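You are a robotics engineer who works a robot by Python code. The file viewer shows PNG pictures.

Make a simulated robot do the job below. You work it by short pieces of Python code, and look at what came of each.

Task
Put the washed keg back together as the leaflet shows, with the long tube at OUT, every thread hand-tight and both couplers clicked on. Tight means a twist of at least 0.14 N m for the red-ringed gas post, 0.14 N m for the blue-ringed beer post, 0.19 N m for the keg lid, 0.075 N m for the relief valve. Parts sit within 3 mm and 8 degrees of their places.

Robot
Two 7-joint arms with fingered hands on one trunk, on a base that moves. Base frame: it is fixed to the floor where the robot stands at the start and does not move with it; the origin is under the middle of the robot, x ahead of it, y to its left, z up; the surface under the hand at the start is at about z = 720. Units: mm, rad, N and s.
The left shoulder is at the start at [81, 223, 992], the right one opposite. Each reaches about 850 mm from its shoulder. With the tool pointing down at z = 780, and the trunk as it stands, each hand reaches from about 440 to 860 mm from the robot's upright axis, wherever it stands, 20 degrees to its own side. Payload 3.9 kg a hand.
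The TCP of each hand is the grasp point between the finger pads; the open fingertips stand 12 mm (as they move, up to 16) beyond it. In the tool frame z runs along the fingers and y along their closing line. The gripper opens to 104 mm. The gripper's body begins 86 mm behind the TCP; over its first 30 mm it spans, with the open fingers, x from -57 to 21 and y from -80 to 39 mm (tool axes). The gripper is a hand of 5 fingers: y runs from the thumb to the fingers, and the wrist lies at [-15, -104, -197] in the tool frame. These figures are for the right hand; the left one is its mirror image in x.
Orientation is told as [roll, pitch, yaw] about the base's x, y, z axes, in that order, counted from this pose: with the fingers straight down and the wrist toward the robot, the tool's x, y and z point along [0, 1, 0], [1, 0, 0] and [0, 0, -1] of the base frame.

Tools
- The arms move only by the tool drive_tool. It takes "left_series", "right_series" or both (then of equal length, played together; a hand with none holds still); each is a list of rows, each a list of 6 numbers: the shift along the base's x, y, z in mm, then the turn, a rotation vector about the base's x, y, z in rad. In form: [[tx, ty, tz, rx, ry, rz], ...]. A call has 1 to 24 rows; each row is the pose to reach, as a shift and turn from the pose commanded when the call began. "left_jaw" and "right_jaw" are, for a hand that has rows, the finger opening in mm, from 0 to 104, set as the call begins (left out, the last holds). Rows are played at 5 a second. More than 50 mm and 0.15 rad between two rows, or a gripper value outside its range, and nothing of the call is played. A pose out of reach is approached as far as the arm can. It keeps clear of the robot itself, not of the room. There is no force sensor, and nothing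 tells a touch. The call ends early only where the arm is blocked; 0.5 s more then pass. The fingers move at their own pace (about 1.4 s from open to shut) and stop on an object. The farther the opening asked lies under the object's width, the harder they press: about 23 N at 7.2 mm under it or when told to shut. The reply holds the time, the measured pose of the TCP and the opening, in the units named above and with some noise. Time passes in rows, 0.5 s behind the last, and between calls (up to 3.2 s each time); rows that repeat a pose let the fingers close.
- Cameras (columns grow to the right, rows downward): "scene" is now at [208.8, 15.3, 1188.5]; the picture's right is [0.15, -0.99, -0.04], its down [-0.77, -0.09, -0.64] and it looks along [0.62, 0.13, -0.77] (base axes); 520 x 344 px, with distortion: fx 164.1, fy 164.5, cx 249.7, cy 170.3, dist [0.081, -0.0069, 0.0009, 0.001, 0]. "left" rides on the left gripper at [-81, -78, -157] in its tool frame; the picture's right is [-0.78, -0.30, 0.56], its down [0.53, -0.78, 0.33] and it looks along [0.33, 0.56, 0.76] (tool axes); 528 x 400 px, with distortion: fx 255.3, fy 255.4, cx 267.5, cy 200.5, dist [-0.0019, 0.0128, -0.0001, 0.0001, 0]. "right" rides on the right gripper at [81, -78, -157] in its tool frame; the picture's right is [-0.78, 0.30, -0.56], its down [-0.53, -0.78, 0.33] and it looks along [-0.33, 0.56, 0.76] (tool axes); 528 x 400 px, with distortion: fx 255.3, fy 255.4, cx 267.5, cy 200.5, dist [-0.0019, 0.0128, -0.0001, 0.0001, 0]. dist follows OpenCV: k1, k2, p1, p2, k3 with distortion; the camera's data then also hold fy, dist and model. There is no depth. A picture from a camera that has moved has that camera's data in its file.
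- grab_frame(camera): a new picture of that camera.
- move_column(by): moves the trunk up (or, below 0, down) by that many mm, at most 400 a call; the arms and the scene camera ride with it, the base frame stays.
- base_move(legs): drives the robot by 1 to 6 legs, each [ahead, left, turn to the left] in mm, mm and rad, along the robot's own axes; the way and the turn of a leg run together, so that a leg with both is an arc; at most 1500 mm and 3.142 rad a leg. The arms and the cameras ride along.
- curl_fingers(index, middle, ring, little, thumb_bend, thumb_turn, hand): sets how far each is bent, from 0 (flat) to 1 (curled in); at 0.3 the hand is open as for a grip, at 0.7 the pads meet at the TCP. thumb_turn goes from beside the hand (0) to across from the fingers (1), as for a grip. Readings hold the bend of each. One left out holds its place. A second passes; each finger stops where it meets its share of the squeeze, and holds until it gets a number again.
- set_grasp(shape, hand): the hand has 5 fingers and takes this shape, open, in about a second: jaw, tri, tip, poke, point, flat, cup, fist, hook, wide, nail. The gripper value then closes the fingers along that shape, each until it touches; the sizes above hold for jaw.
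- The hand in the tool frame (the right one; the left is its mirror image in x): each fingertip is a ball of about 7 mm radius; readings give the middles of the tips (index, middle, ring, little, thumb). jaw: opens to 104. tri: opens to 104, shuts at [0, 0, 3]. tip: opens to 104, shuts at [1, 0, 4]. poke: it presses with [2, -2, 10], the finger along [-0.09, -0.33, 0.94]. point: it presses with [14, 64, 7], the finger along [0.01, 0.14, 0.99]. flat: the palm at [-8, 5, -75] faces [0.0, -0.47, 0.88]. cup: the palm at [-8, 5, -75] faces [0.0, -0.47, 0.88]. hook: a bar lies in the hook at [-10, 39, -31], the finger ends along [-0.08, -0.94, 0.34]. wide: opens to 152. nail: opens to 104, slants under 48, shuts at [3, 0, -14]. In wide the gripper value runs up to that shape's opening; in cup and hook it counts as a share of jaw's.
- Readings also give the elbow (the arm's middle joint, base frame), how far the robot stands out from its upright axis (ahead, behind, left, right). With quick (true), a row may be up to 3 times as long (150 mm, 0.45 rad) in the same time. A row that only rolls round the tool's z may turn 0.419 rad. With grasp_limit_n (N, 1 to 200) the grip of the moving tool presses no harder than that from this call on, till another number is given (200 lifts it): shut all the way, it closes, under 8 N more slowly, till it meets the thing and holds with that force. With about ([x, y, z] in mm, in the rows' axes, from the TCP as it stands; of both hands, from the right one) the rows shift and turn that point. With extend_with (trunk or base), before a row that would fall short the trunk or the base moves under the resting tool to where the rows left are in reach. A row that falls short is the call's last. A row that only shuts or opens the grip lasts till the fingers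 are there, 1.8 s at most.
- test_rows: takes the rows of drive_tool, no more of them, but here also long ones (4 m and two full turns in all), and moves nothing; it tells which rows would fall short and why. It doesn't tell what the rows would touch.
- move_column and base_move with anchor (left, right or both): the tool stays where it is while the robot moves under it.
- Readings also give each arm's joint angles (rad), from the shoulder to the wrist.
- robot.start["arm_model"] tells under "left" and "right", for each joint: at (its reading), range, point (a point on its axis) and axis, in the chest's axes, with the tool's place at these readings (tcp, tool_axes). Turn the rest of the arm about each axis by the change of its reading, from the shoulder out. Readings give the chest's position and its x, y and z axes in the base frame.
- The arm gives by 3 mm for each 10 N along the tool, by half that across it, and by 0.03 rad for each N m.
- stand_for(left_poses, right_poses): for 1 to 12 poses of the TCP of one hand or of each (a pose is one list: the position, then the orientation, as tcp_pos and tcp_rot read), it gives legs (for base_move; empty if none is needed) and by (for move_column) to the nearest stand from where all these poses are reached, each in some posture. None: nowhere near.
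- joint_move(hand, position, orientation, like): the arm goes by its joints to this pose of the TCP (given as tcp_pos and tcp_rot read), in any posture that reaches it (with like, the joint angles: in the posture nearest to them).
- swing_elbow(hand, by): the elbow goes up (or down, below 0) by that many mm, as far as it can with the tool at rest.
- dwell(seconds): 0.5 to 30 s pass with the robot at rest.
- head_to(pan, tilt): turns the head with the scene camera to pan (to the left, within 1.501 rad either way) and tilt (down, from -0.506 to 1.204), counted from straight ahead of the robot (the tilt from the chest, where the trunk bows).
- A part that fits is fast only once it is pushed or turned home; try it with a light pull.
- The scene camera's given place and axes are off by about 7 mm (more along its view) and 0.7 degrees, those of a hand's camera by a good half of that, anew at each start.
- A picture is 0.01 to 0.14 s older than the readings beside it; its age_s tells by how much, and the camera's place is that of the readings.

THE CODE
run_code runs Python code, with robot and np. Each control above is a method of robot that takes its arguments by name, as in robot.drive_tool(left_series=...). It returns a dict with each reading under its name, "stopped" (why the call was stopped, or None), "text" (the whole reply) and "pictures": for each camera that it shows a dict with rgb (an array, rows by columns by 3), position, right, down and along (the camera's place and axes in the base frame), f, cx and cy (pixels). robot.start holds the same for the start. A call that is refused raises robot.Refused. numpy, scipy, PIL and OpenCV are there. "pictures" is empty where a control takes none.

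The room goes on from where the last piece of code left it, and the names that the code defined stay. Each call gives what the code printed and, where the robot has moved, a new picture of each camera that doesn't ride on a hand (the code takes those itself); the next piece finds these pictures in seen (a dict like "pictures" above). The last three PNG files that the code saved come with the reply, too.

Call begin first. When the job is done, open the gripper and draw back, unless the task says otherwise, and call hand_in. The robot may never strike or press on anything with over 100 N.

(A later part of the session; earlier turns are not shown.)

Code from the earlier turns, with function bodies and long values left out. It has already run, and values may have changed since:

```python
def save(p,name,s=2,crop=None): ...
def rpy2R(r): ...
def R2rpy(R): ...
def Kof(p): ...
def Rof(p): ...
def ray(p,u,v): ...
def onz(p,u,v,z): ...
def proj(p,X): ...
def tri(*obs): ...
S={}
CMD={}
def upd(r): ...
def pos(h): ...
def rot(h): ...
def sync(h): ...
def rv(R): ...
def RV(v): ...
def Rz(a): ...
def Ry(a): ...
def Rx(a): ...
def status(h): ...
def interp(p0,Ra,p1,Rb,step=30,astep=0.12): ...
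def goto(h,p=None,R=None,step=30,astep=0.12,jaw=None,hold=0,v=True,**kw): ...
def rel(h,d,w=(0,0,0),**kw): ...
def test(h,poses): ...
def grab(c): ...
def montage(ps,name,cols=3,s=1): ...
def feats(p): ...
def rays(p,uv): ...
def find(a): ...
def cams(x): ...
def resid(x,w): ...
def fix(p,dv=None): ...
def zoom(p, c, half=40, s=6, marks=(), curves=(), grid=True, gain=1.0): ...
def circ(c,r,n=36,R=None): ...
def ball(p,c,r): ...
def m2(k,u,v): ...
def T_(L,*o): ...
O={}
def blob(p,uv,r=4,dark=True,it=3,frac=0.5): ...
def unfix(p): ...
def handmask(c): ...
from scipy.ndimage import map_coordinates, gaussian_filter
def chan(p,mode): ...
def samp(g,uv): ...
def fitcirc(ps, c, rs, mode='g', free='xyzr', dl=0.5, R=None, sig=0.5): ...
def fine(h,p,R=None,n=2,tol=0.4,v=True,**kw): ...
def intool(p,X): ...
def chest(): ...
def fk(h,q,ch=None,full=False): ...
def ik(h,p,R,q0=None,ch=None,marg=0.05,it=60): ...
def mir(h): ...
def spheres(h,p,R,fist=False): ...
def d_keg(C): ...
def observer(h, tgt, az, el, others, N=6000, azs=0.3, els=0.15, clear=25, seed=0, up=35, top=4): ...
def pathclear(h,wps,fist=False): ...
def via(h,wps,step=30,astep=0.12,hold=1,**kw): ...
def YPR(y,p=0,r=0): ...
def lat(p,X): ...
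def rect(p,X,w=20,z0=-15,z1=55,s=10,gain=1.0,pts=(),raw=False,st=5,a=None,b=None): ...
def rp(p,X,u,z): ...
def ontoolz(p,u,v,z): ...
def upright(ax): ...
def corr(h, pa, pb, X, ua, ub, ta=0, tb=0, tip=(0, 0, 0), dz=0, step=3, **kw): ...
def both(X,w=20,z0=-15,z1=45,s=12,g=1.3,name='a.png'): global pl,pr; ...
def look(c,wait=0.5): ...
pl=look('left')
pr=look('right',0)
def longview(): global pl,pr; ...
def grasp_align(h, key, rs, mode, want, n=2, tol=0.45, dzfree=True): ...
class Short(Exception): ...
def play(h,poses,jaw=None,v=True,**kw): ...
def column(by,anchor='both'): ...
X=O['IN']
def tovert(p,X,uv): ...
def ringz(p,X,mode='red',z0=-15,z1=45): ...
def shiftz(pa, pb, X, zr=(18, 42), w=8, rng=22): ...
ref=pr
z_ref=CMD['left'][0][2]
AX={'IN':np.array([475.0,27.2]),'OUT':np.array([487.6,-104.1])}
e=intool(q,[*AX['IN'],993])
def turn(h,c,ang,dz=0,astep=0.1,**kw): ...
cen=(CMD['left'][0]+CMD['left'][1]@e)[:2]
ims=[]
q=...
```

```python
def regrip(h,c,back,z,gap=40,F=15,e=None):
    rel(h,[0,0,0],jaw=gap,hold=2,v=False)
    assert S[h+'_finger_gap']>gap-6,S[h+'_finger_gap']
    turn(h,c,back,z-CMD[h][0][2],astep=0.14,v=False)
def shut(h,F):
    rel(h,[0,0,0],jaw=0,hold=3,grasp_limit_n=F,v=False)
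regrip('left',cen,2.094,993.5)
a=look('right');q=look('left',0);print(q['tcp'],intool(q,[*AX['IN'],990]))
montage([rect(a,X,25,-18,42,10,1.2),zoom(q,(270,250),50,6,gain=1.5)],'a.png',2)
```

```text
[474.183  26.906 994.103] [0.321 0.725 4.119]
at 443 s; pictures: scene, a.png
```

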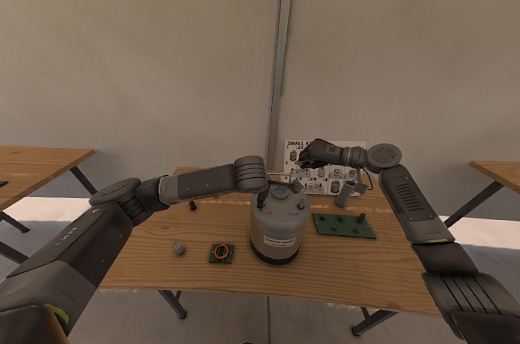

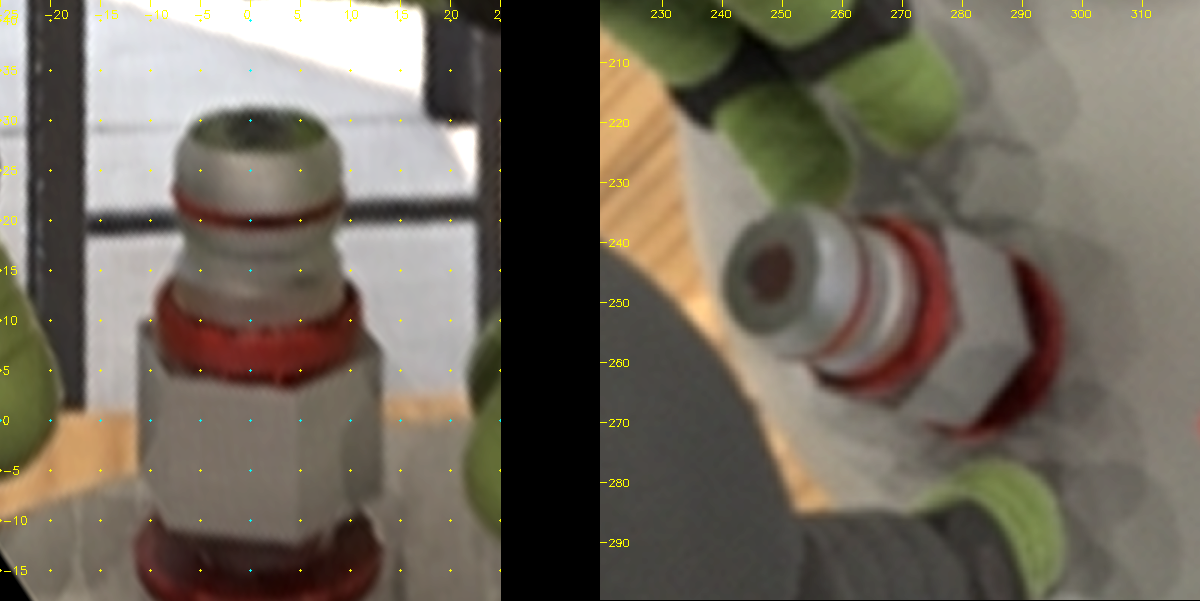

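```python
def washer(p,key,mode):
    c,r,s=fitcirc([p],[*AX[key],977.5],[(12.4,-1)],mode,free='xy');return c
for p in(ref,a):
    print(p['position'],p['along'])
montage([rect(p,X,22,-25,45,11,1.2) for p in(ref,pr,a)],'a.png',3)
```

```text
[ 472.823 -211.531 1102.826] [ 0.649  0.755 -0.096]
[ 473.832 -211.749 1103.025] [ 0.65   0.754 -0.097]
at 443 s; pictures: a.png
```

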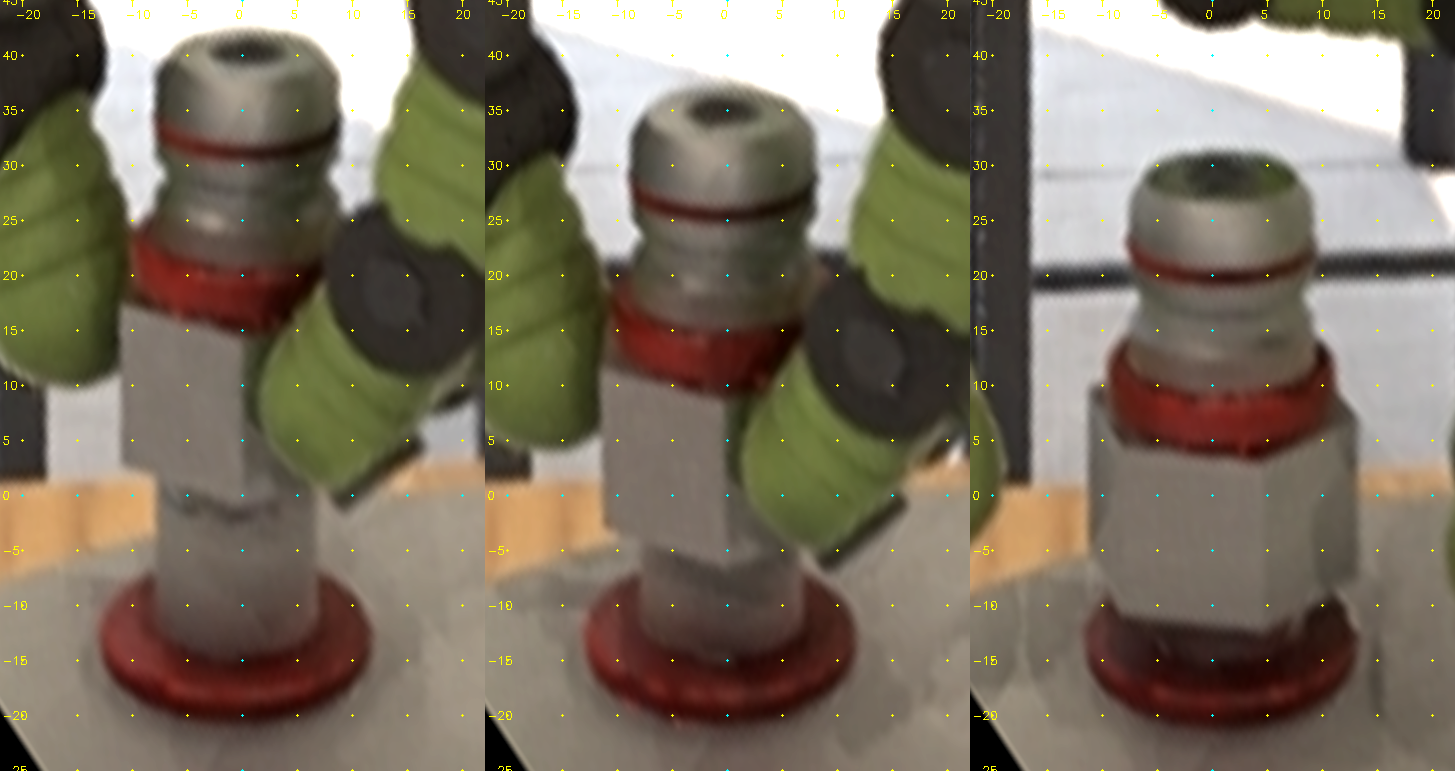

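```python
def posth(p,X,mode='red'):
    im,us,zs=rect(p,X,3,-26,30,10,raw=True);c=gaussian_filter(chan({'rgb':im},mode).mean(1),2)
    m=(zs>11.5)&(zs<26);k=np.argmax(np.where(m,c-gaussian_filter(c,15),-1e9));g=np.gradient(c);m2_=(zs<-17);k2=np.argmin(np.where(m2_,g,1e9))
    return round(zs[k],1),round(zs[k2],1),round(zs[k]-zs[k2],2)
print(posth(ref,X),posth(a,X))
def stroke(h,c,ang,dz,F,z,gap=40,obs=None,X=None,mode='red'):
    shut(h,F);q0=look(h)
    rel(h,[0,0,-1.0],v=False)
    turn(h,c,-ang,dz,astep=0.1,v=False);q1=look(h)
    regrip(h,c,ang,z,gap);q2=look(h)
    a=look(obs,0) if obs else None
    print('gaps',q0['tips'][[0,1,4],1],q1['tips'][[0,1,4],1],'z',q0['tcp'][2].round(1),q1['tcp'][2].round(1),'yaw',R2rpy(q0['R'])[2].round(3),R2rpy(q1['R'])[2].round(3),posth(a,X,mode) if obs else '')
    return q0,q1,q2,a
res=[stroke('left',cen,2.094,-0.5,15,993.5,obs='right',X=X) for i in range(2)]
montage([im for r_ in res for im in[zoom(q,(270,250),36,5,gain=1.5) for q in r_[:3]]+[rect(r_[3],X,18,-22,35,6,1.2)]],'a.png',4)
```

```text
(np.float64(19.3), np.float64(-19.4), np.float64(38.7)) (np.float64(19.9), np.float64(-20.5), np.float64(40.4))
gaps [ 10.5  13.5 -16.7] [ 11.6  14.2 -16.2] z 993.9 992.7 yaw -0.104 -2.202 (np.float64(19.4), np.float64(-20.5), np.float64(39.9))
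gaps [ 12.9  14.  -15.5] [ 12.8  15.  -14.7] z 994.5 992.9 yaw -0.109 -2.199 (np.float64(18.9), np.float64(-20.2), np.float64(39.1))
at 471 s; pictures: scene, a.png
```

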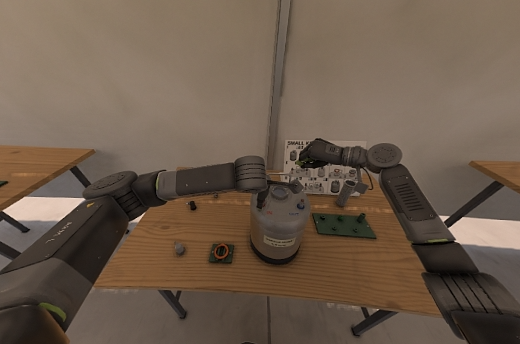

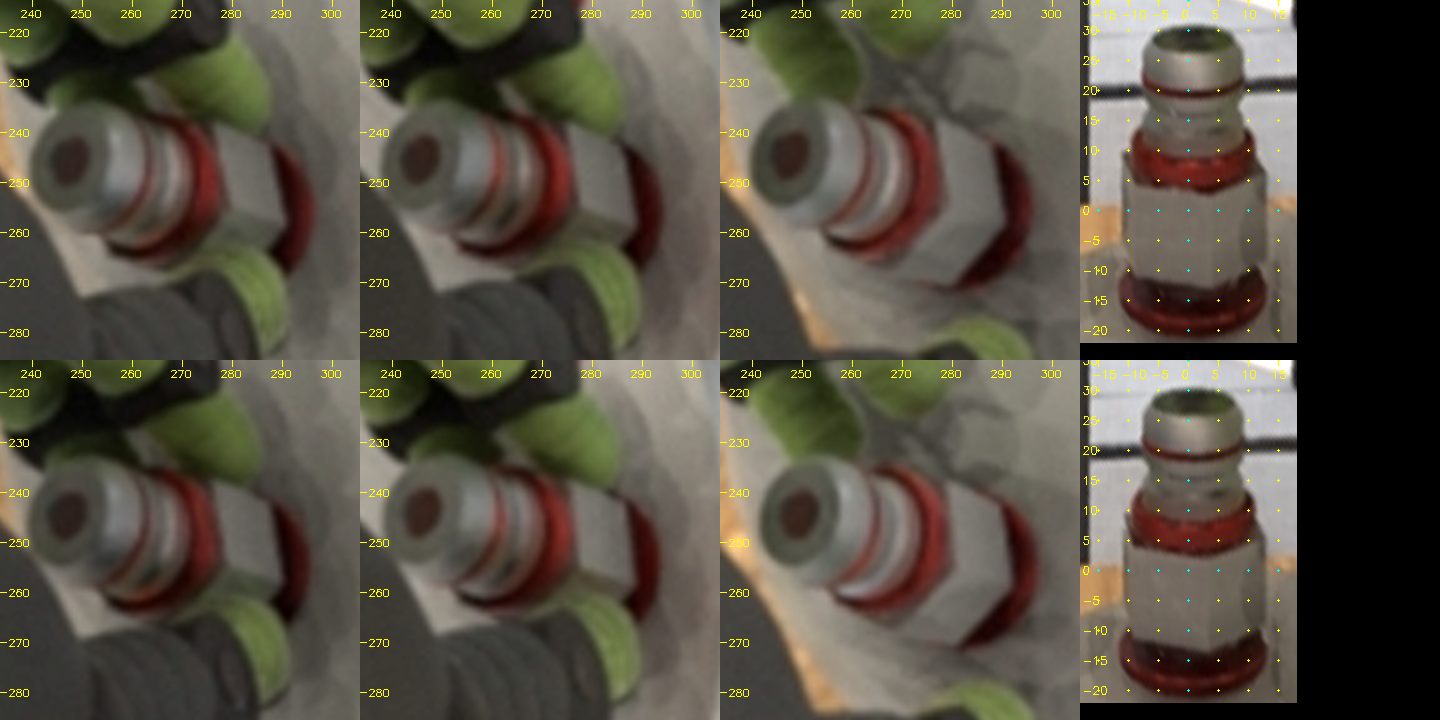

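```python
def show(res,X):
    montage([im for r_ in res for im in[zoom(q,(270,250),36,5,gain=1.5) for q in r_[:3]]+([rect(r_[3],X,18,-22,35,6,1.2)] if r_[3] is not None else [])],'a.png',4 if res[0][3] is not None else 3)
res=[]
for z in(993,992.5): res.append(stroke('left',cen,2.094,-0.5,15,z,obs='right',X=X))
show(res,X)
```

```text
gaps [ 13.7  13.3 -15.9] [ 14.2  15.2 -14.7] z 993.4 992.7 yaw -0.104 -2.2 (np.float64(18.5), np.float64(-20.5), np.float64(39.0))
gaps [ 13.   16.  -15.6] [ 13.1  16.  -14.2] z 993.4 992.1 yaw -0.102 -2.194 (np.float64(18.0), np.float64(-20.2), np.float64(38.2))
at 500 s; pictures: scene, a.png
```

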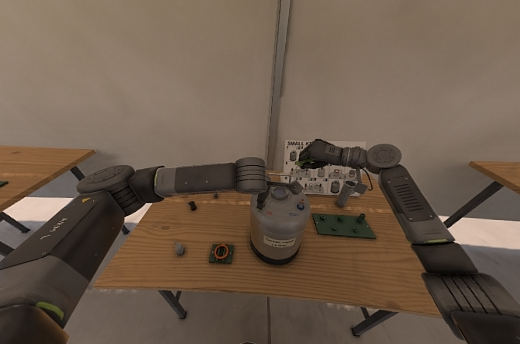

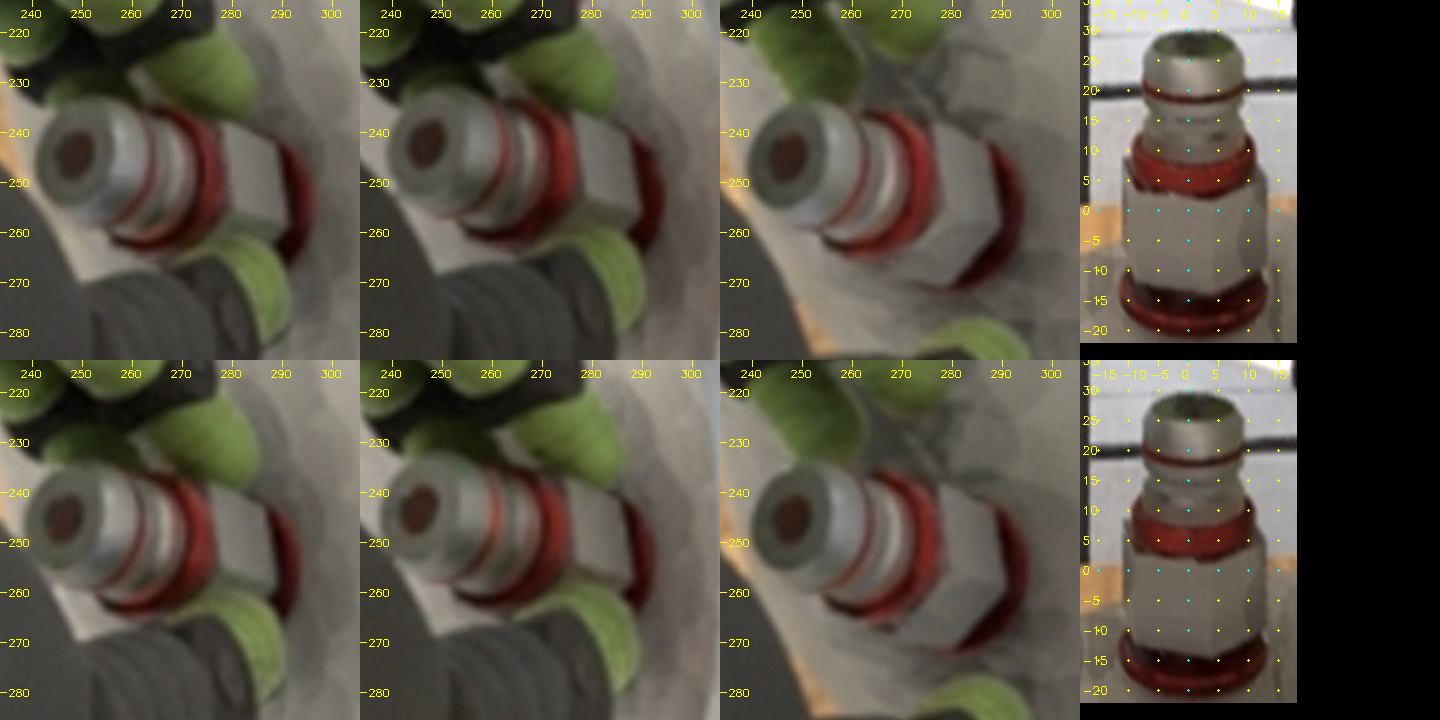

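```python
res=[]
for z in(992,991.5): res.append(stroke('left',cen,2.094,-0.5,15,z,obs='right',X=X))
show(res,X)
```

```text
gaps [ 11.3  14.9 -16.9] [ 11.4  15.7 -15.4] z 992.3 991.0 yaw -0.105 -2.199 (np.float64(17.4), np.float64(-20.4), np.float64(37.8))
gaps [ 12.1  15.3 -15.8] [ 13.4  16.6 -14.4] z 992.7 992.2 yaw -0.106 -2.198 (np.float64(17.0), np.float64(-20.4), np.float64(37.4))
at 528 s; pictures: scene, a.png
```

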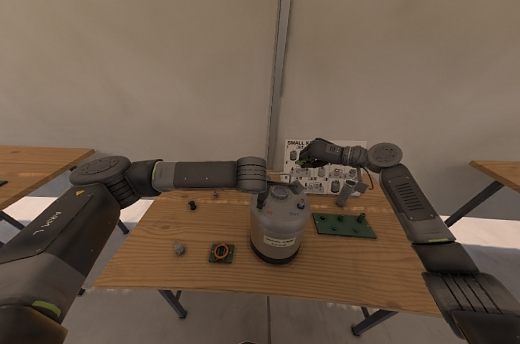

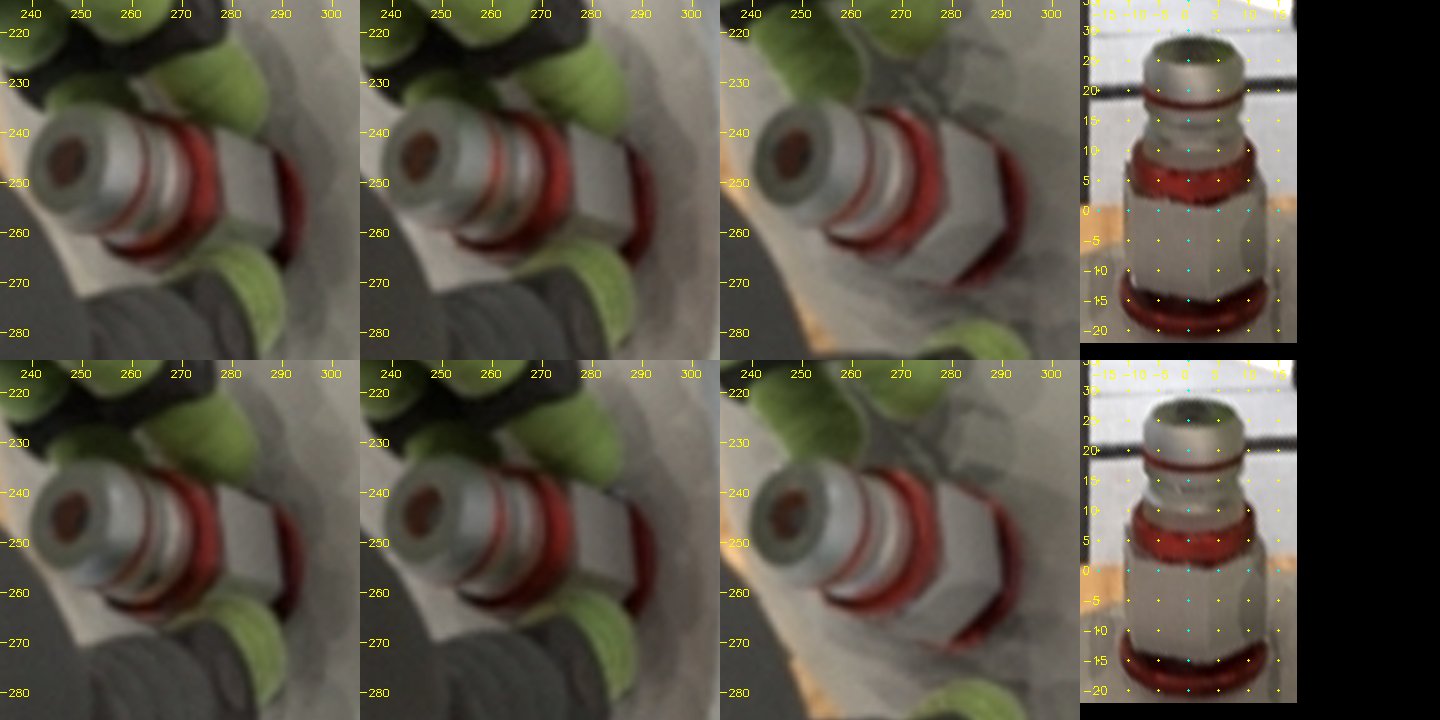

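```python
print(S['left_elbow'],S['left_joint angles'])
res=[]
for z in(991,990.5): res.append(stroke('left',cen,2.094,-0.5,15,z,obs='right',X=X))
show(res,X);print(S['left_elbow'],S['left_joint angles'])
```

```text
[320.1, 347.0, 1168.7] [1.524, 0.45, -1.484, 1.944, 0.874, -1.534, 1.367]
gaps [ 12.6  15.7 -14.9] [ 12.2  16.1 -14.3] z 991.9 991.1 yaw -0.103 -2.2 (np.float64(16.5), np.float64(-20.4), np.float64(36.9))
gaps [ 13.1  15.1 -16.1] [ 12.   15.8 -15.1] z 991.3 990.4 yaw -0.104 -2.202 (np.float64(16.1), np.float64(-20.3), np.float64(36.4))
[321.7, 349.0, 1182.8] [1.588, 0.456, -1.557, 1.944, 0.906, -1.48, 1.408]
at 557 s; pictures: scene, a.png
```

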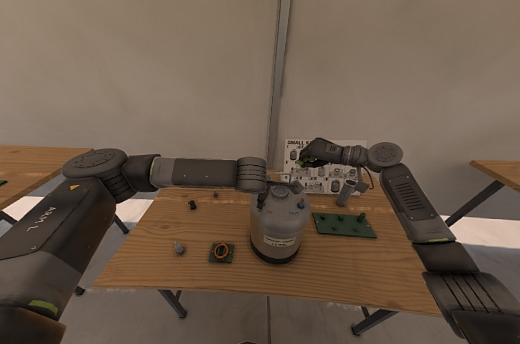

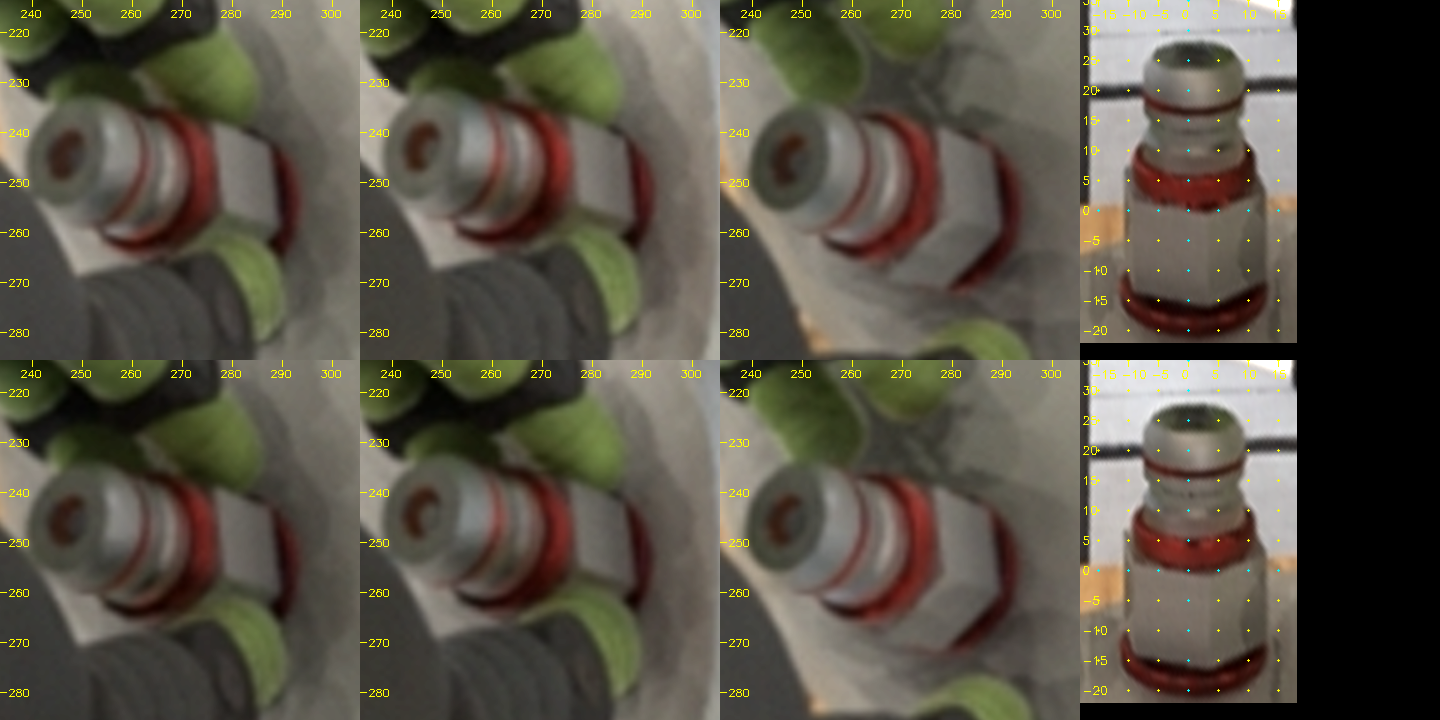

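```python
def wstroke(h,c,n,da,F,z,dz=-0.5,gap=40,back=None,half=30,s=4,ctr=None):
    ctr=ctr or (270,250)
    shut(h,F);qs=[look(h)]
    for i in range(n):
        turn(h,c,-da,dz/n,astep=0.09,v=False);qs.append(look(h,0))
        q=qs[-1];print('  yaw %.3f lag %.1f mrad'%(R2rpy(q['R'])[2],1e3*rv(q['R']@CMD[h][1].T)[2]),'tips',q['tips'][[0,1,4],:2].ravel(),'z %.1f'%q['tcp'][2])
    regrip(h,c,n*da if back is None else back,z,gap);qs.append(look(h))
    return [zoom(q,ctr,half,s,gain=1.5,grid=False) for q in qs]
ims=[]
for k in range(2):
    ims+=wstroke('left',cen,6,0.349,15,991,half=30,s=3);a=look('right',0);print(posth(a,X))
montage(ims,'a.png',8)
```

```text
yaw -0.453 lag 2.3 mrad tips [ -8.5  12.1   8.8  13.6  -1.2 -16.5] z 989.4
  yaw -0.805 lag -1.1 mrad tips [ -8.5  12.1   7.6  14.    0.  -16.2] z 989.3
  yaw -1.152 lag 1.2 mrad tips [ -8.4  13.7   8.5  15.    0.  -16.2] z 988.5
  yaw -1.502 lag 0.0 mrad tips [ -9.8  12.1   8.5  15.    0.4 -15.2] z 990.0
  yaw -1.850 lag 1.0 mrad tips [ -8.3  12.3   8.5  15.   -0.4 -15.1] z 989.0
  yaw -2.198 lag 2.1 mrad tips [ -8.3  12.3   8.5  15.   -0.4 -15.1] z 988.4
(np.float64(15.5), np.float64(-20.6), np.float64(36.1))
  yaw -0.454 lag 1.6 mrad tips [-10.   14.5   9.2  14.   -0.5 -15.5] z 990.8
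  yaw -0.808 lag -4.3 mrad tips [-10.   14.5   7.8  12.9  -0.4 -16.2] z 990.0
  yaw -1.149 lag 3.7 mrad tips [-10.   14.5   7.6  15.1  -0.4 -16.2] z 991.3
  yaw -1.505 lag -2.5 mrad tips [-10.   14.5   7.6  15.1  -0.4 -16.2] z 990.8
  yaw -1.848 lag 3.2 mrad tips [-10.   14.5   7.6  15.1  -0.9 -14.5] z 989.6
  yaw -2.204 lag -3.5 mrad tips [-10.   14.5   7.6  15.1  -0.9 -14.5] z 990.1
(np.float64(15.1), np.float64(-20.5), np.float64(35.6))
at 588 s; pictures: scene, a.png
```

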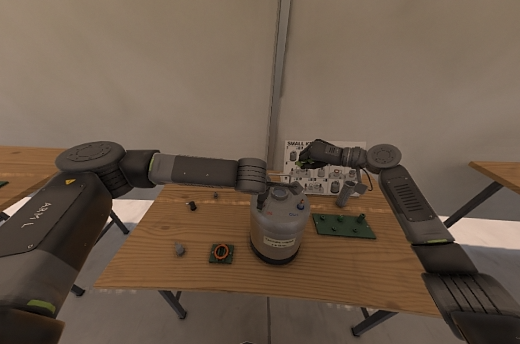

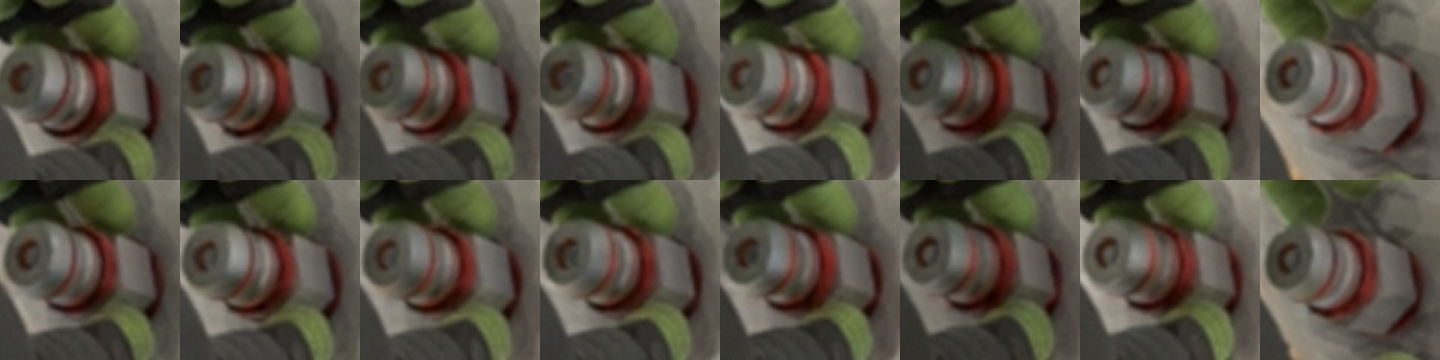

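```python
ims=wstroke('left',cen,6,0.349,15,991,half=30,s=6);a=look('right',0);print(posth(a,X))
montage(ims,'a.png',4)
montage([rect(a,X,18,-22,35,10,1.2)],'b.png',1)
```

```text
yaw -0.452 lag 3.6 mrad tips [ -8.9  12.1   8.9  14.2  -0.1 -15.2] z 990.1
  yaw -0.803 lag 0.8 mrad tips [ -8.9  12.1   8.9  14.2  -0.1 -15.2] z 990.1
  yaw -1.148 lag 5.0 mrad tips [ -8.9  12.1   8.9  14.2  -0.1 -15.2] z 990.3
  yaw -1.495 lag 7.2 mrad tips [ -8.9  12.1   8.9  14.2  -0.1 -15.2] z 989.8
  yaw -1.850 lag 1.1 mrad tips [ -8.9  12.1   9.   15.1  -0.2 -15.1] z 989.9
  yaw -2.197 lag 3.5 mrad tips [ -8.9  12.1   8.9  13.5  -1.6 -15.2] z 991.2
(np.float64(14.7), np.float64(-20.5), np.float64(35.2))
at 604 s; pictures: scene, a.png, b.png
```

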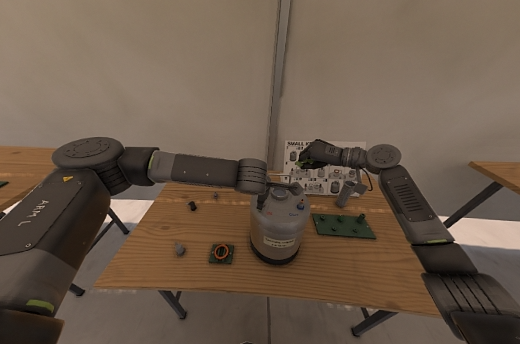

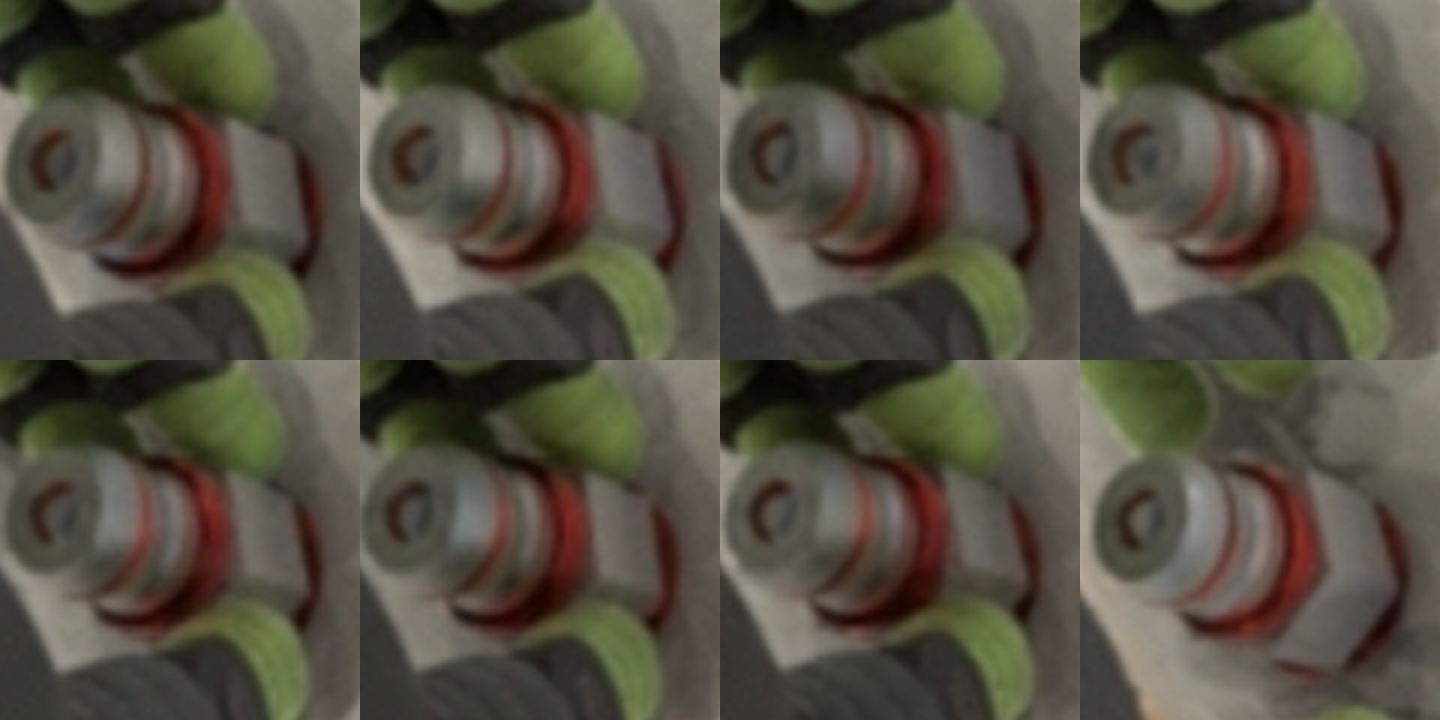

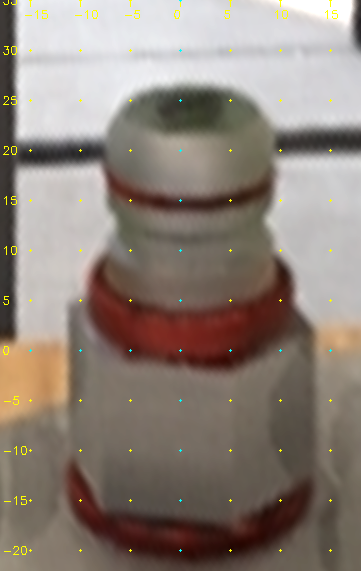

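```python
ims=wstroke('left',cen,6,0.349,15,991,half=30,s=6);a=look('right',0);print(posth(a,X))
montage(ims,'a.png',4)
montage([rect(a,X,18,-22,35,10,1.2)],'b.png',1)
```

```text
yaw -0.453 lag 2.4 mrad tips [ -7.2  12.6   9.8  11.6  -4.1 -16.1] z 990.8
  yaw -0.800 lag 3.7 mrad tips [ -9.2  13.6   7.6  12.2   5.1 -15. ] z 990.9
  yaw -1.138 lag 15.2 mrad tips [ -9.1  16.7   8.5  11.2  -1.3 -14.8] z 992.4
  yaw -1.496 lag 5.8 mrad tips [ -9.9  16.   10.5   6.5   8.4 -10.3] z 990.2
  yaw -1.843 lag 8.8 mrad tips [ -7.8  17.3   9.7   6.9   2.5 -12.7] z 989.2
  yaw -2.190 lag 10.7 mrad tips [ -7.8  17.3   9.8   6.1  -0.9 -14.9] z 991.7
(np.float64(15.8), np.float64(-19.2), np.float64(35.0))
at 621 s; pictures: scene, a.png, b.png
```

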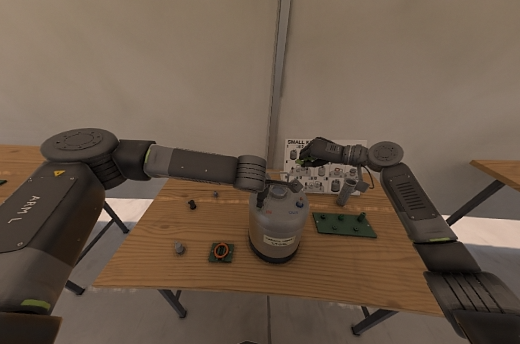

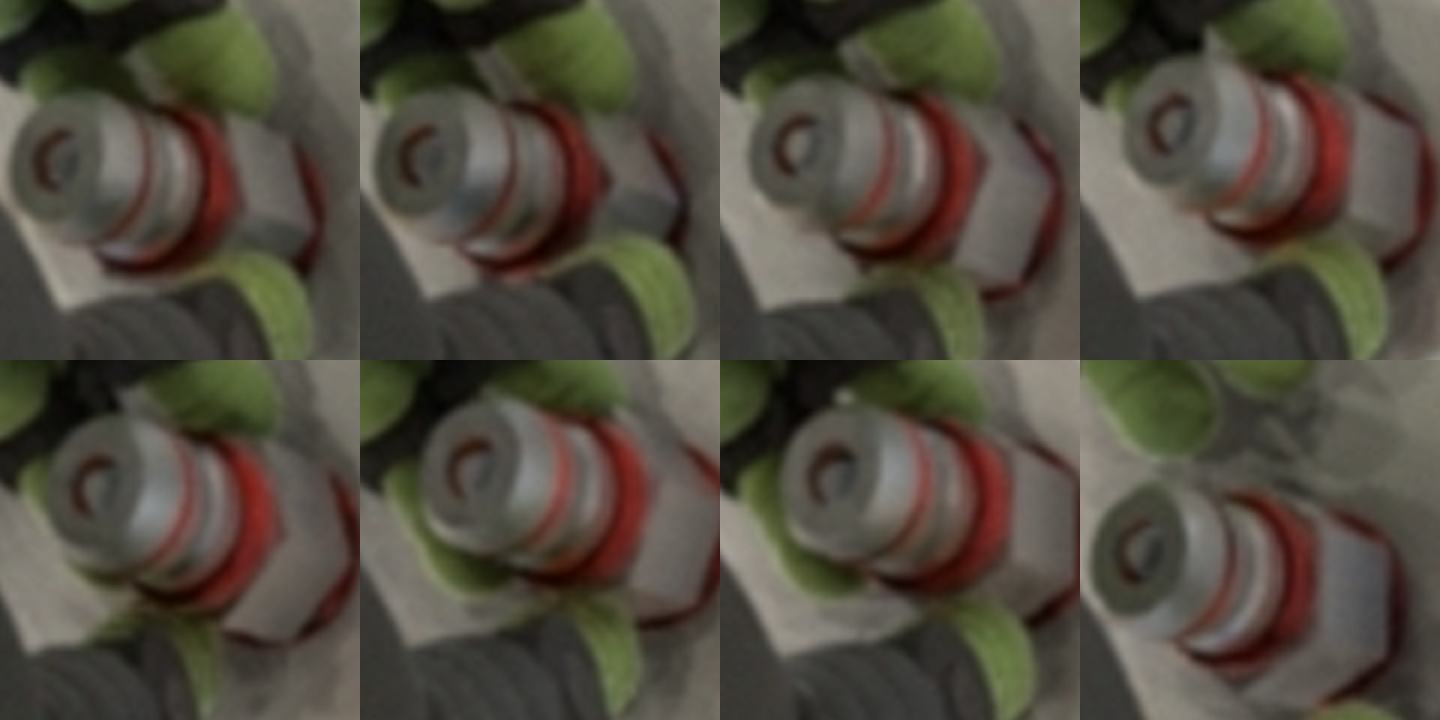

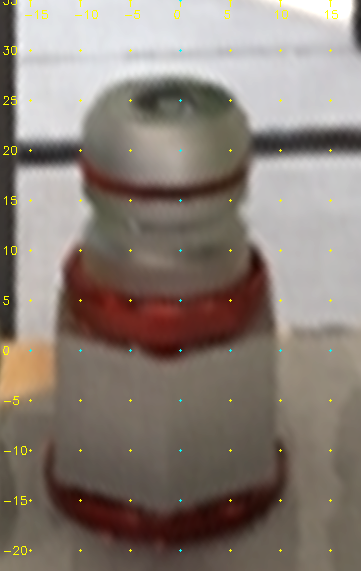

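```python
q=look('left');a=look('right',0)
A_=np.array([lat(q,X)[:2],lat(a,X)[:2]])
montage([rect(q,X,20,-25,40,10,1.4),rect(a,X,20,-25,40,10,1.2)],'b.png',2)
c,r_,s_=fitcirc([q],[473,30,1013.5],[(3,1)],'g',free='xy');print(c,s_)
print(fitcirc([q,a],[473,30,977.5],[(12.4,-1)],'red',free='xy'))
print(q['tcp'],CMD['left'][0],cen)
```

```text
[ 471.      30.543 1013.5  ] 1.0233235176707443
(array([473.828,  28.242, 977.5  ]), array([12.4]), np.float64(0.3214253289379935))
[474.096  26.892 991.154] [473.626  27.376 991.   ] [475.626  29.006]
at 622 s; pictures: scene, b.png
```

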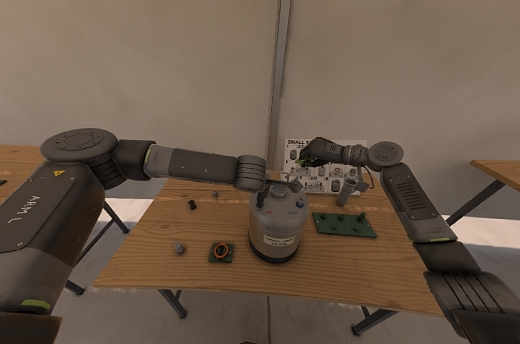

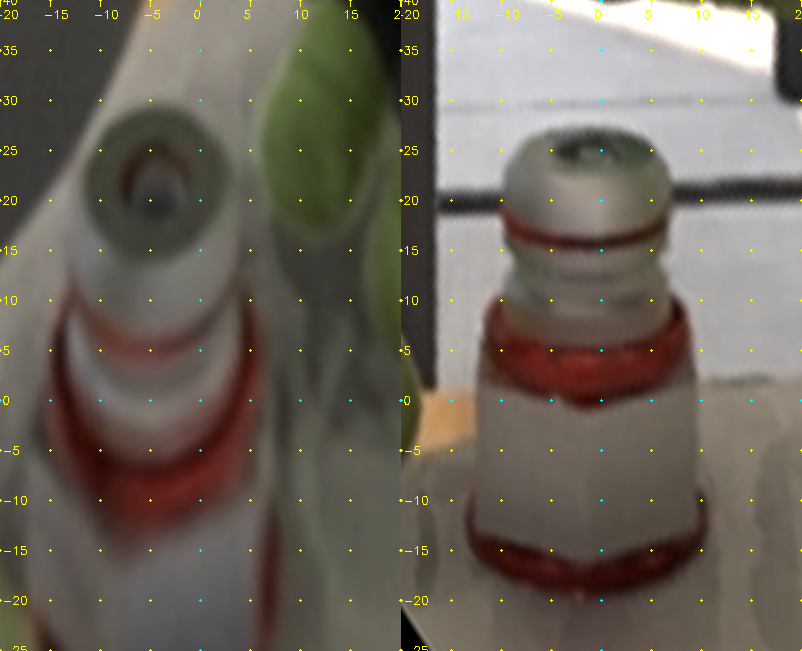

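```python
AX['IN']=np.array([472.8,31.1]);rel('left',[-1.6,3.9,0],hold=1,v=False)
cen=AX['IN']+[0.3,0.8]
X=np.array([*AX['IN'],990.])
q0=look('left');a0=look('right',0)
ims=wstroke('left',cen,4,0.06,20,991,dz=0,half=30,s=6)
q=look('left');a=look('right',0)
montage(ims,'a.png',3)
montage([rect(z,X,18,-25,35,10,1.3) for z in(q0,q,a0,a)],'b.png',4)
```

```text
yaw -0.162 lag 4.4 mrad tips [-10.6  12.6   8.   13.   -1.  -16. ] z 989.4
  yaw -0.228 lag -2.0 mrad tips [-10.6  12.6   8.   13.   -1.5 -15.9] z 990.2
  yaw -0.280 lag 6.1 mrad tips [-10.6  12.6   7.4  13.2  -3.2 -16.1] z 990.0
  yaw -0.340 lag 5.8 mrad tips [-10.6  12.6   7.4  13.2  -4.1 -15.6] z 990.6
at 631 s; pictures: scene, a.png, b.png
```

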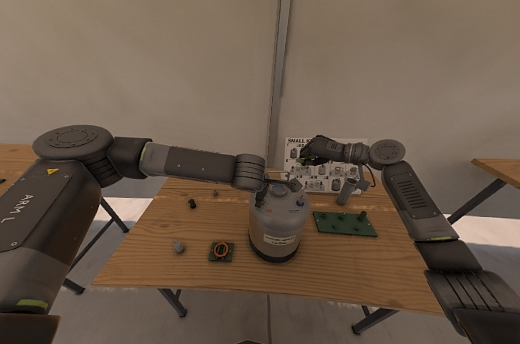

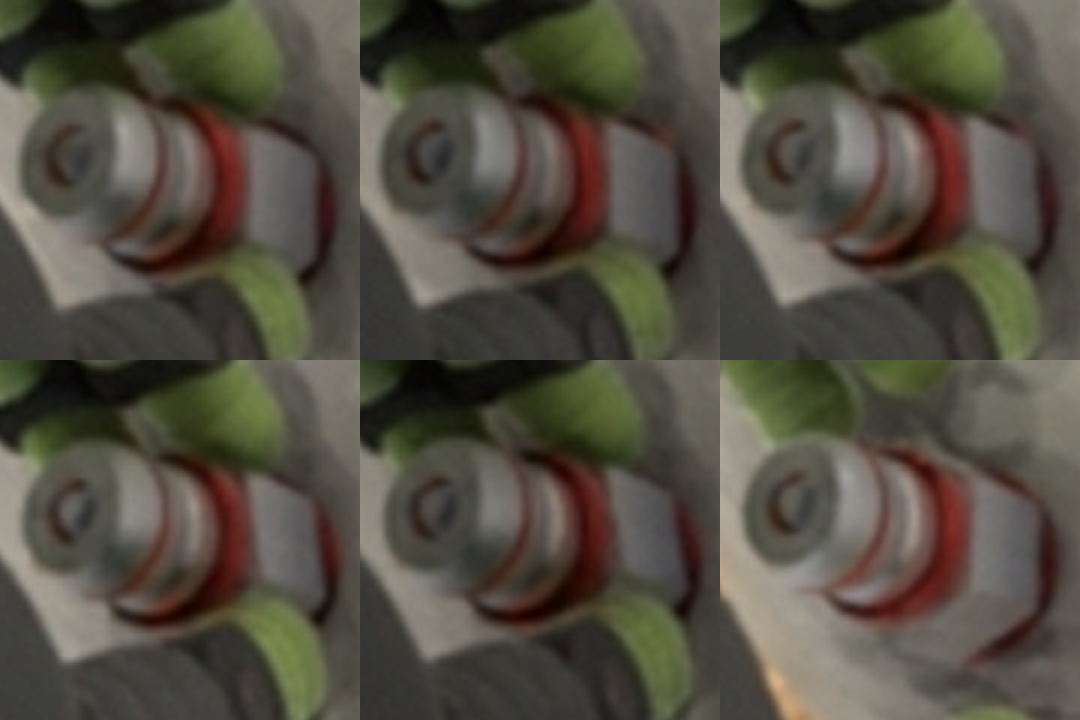

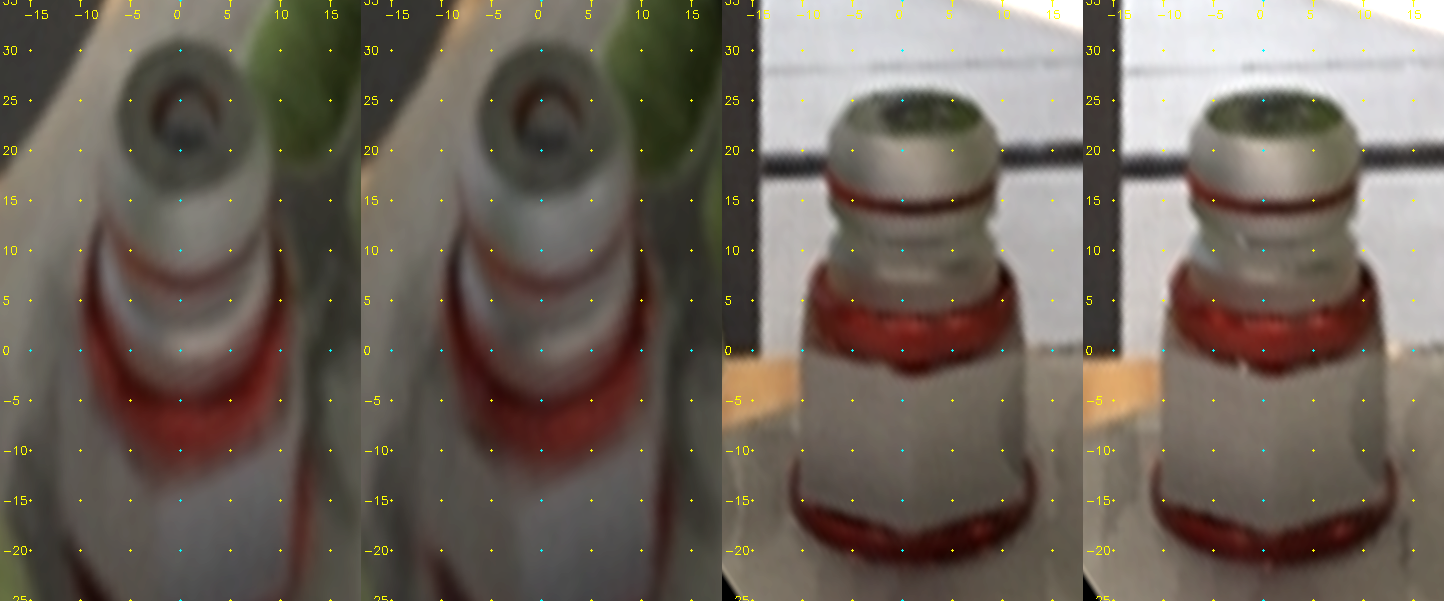

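```python
rel('left',[0,0,70],step=10)
via('left',[([520,200,1080],YPR(-0.4)),([640,290,950],YPR(-0.4))])
via('right',[([600,-230,1100],YPR(1.3,-0.55,-0.3))])
column(-170)
Rg=YPR(-0.4)
via('left',[(O['bpost']+[0,0,80],Rg),(O['bpost']+[0,0,25],Rg)],step=20,jaw=48)
p,X=grasp_align('left','bpost',[(3,1)],'g',[0,0.7,22],n=1)
O['bpost']=X
montage([zoom(p,proj(p,X),50,6,curves=[proj(p,circ(X,3,12))],gain=1.5),rect(p,X,18,-60,10,8,1.6)],'a.png',2)
print(S['left_elbow'])
```

```text
left t 633.3 pos [ 473.3   31.4 1062. ] rpy [ 0.019 -0.016 -0.103] gap 41.5 err [1.3 0.1 1. ] [ 0.003 -0.001  0.003] stopped None
left t 637.1 pos [644.1 290.5 949.1] rpy [-0.004  0.    -0.401] gap 41.5 err [ 4.1  0.5 -0.9] [-0.004  0.002 -0.001] stopped None
right t 638.5 pos [ 601.5 -233.4 1099.5] rpy [-0.296 -0.559  1.295] gap 0.0 err [ 1.5 -3.4 -0.5] [ 0.01   0.001 -0.003] stopped None
column None [-126.0, 266.0] [642.7 290.5 950.6] [ 603.4 -230.9 1099.7]
left t 644.2 pos [712.6 301.3 779. ] rpy [-0.002  0.    -0.401] gap 47.9 err [ 1.9 -0.3 -0.8] [-0.002  0.001 -0.001] stopped None
  seen [710.356 301.301 754.813] score 3.7 tool [-0.691 -0.838 23.108]
  seen [711.243 301.835 754.813] score 3.9 tool [ 0.001  0.159 22.294]
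[324.5, 438.6, 976.2]
at 646 s; pictures: scene, a.png
```

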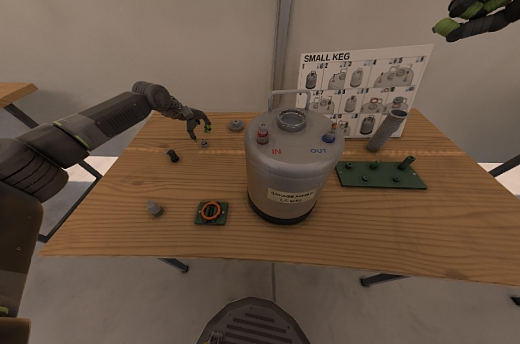

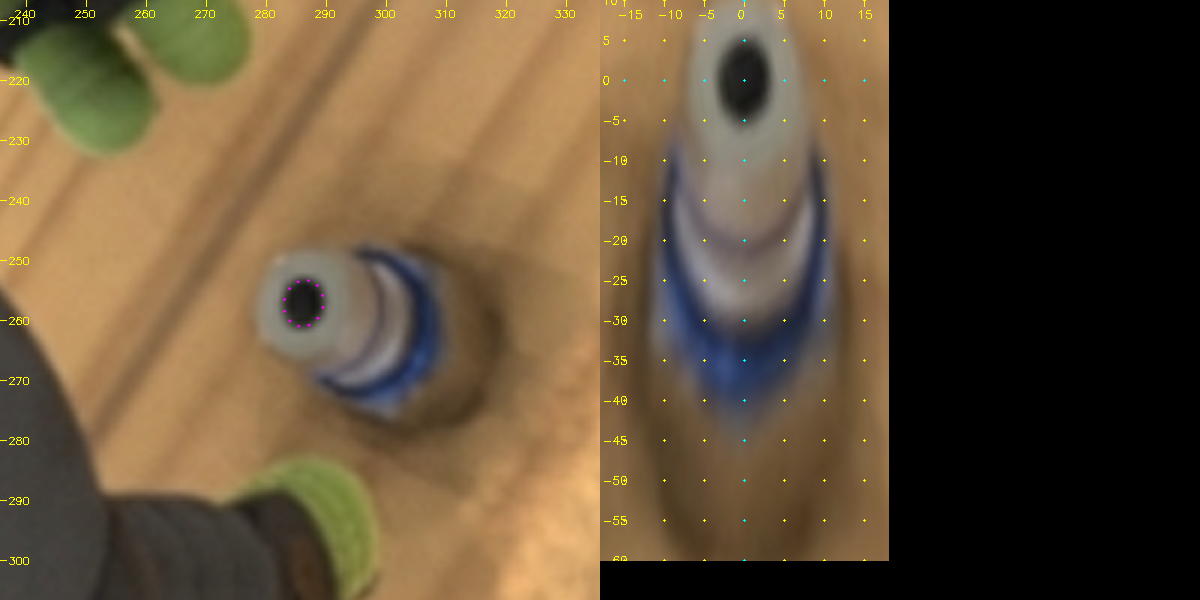

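```python
p0,X=grasp_align('left','bpost',[(3,1)],'g',[0,0.7,-20.3],n=2,tol=0.9)
rel('left',[0,0,0],jaw=0,hold=4,grasp_limit_n=10)
p1=look('left');print(p1['tips'][[0,1,4]])
rel('left',[0,0,30],step=5,hold=1)
p2=look('left');print(p2['tips'][[0,1,4]])
montage([zoom(q,proj(q,q['tcp']),40,6,marks=[proj(q,q['tcp'])],gain=1.4) for q in(p0,p1,p2)],'a.png',3)
```

```text
seen [711.25  301.809 754.813] score 3.7 tool [ 0.076  0.132 22.294]
  seen [710.379 300.532 754.813] score 2.6 tool [ -0.431  -0.618 -21.225]
  seen [710.215 301.523 754.813] score 2.6 tool [  0.368   0.525 -20.013]
left t 652.4 pos [709.6 300.9 735.1] rpy [-0.002  0.    -0.401] gap 16.7 err [ 1.9 -1.  -2. ] [-0.002  0.001 -0.001] stopped None
[[ -8.5  12.9   4.1]
 [  8.   13.6   3.4]
 [  0.7 -15.7   2.4]]
left t 655.2 pos [708.9 300.2 764.2] rpy [-0.002  0.    -0.401] gap 16.8 err [ 1.2 -1.7 -2.9] [-0.002  0.001 -0.001] stopped None
[[ -8.5  12.9   4.1]
 [  8.   13.6   3.4]
 [  0.7 -15.7   2.4]]
at 656 s; pictures: scene, a.png
```

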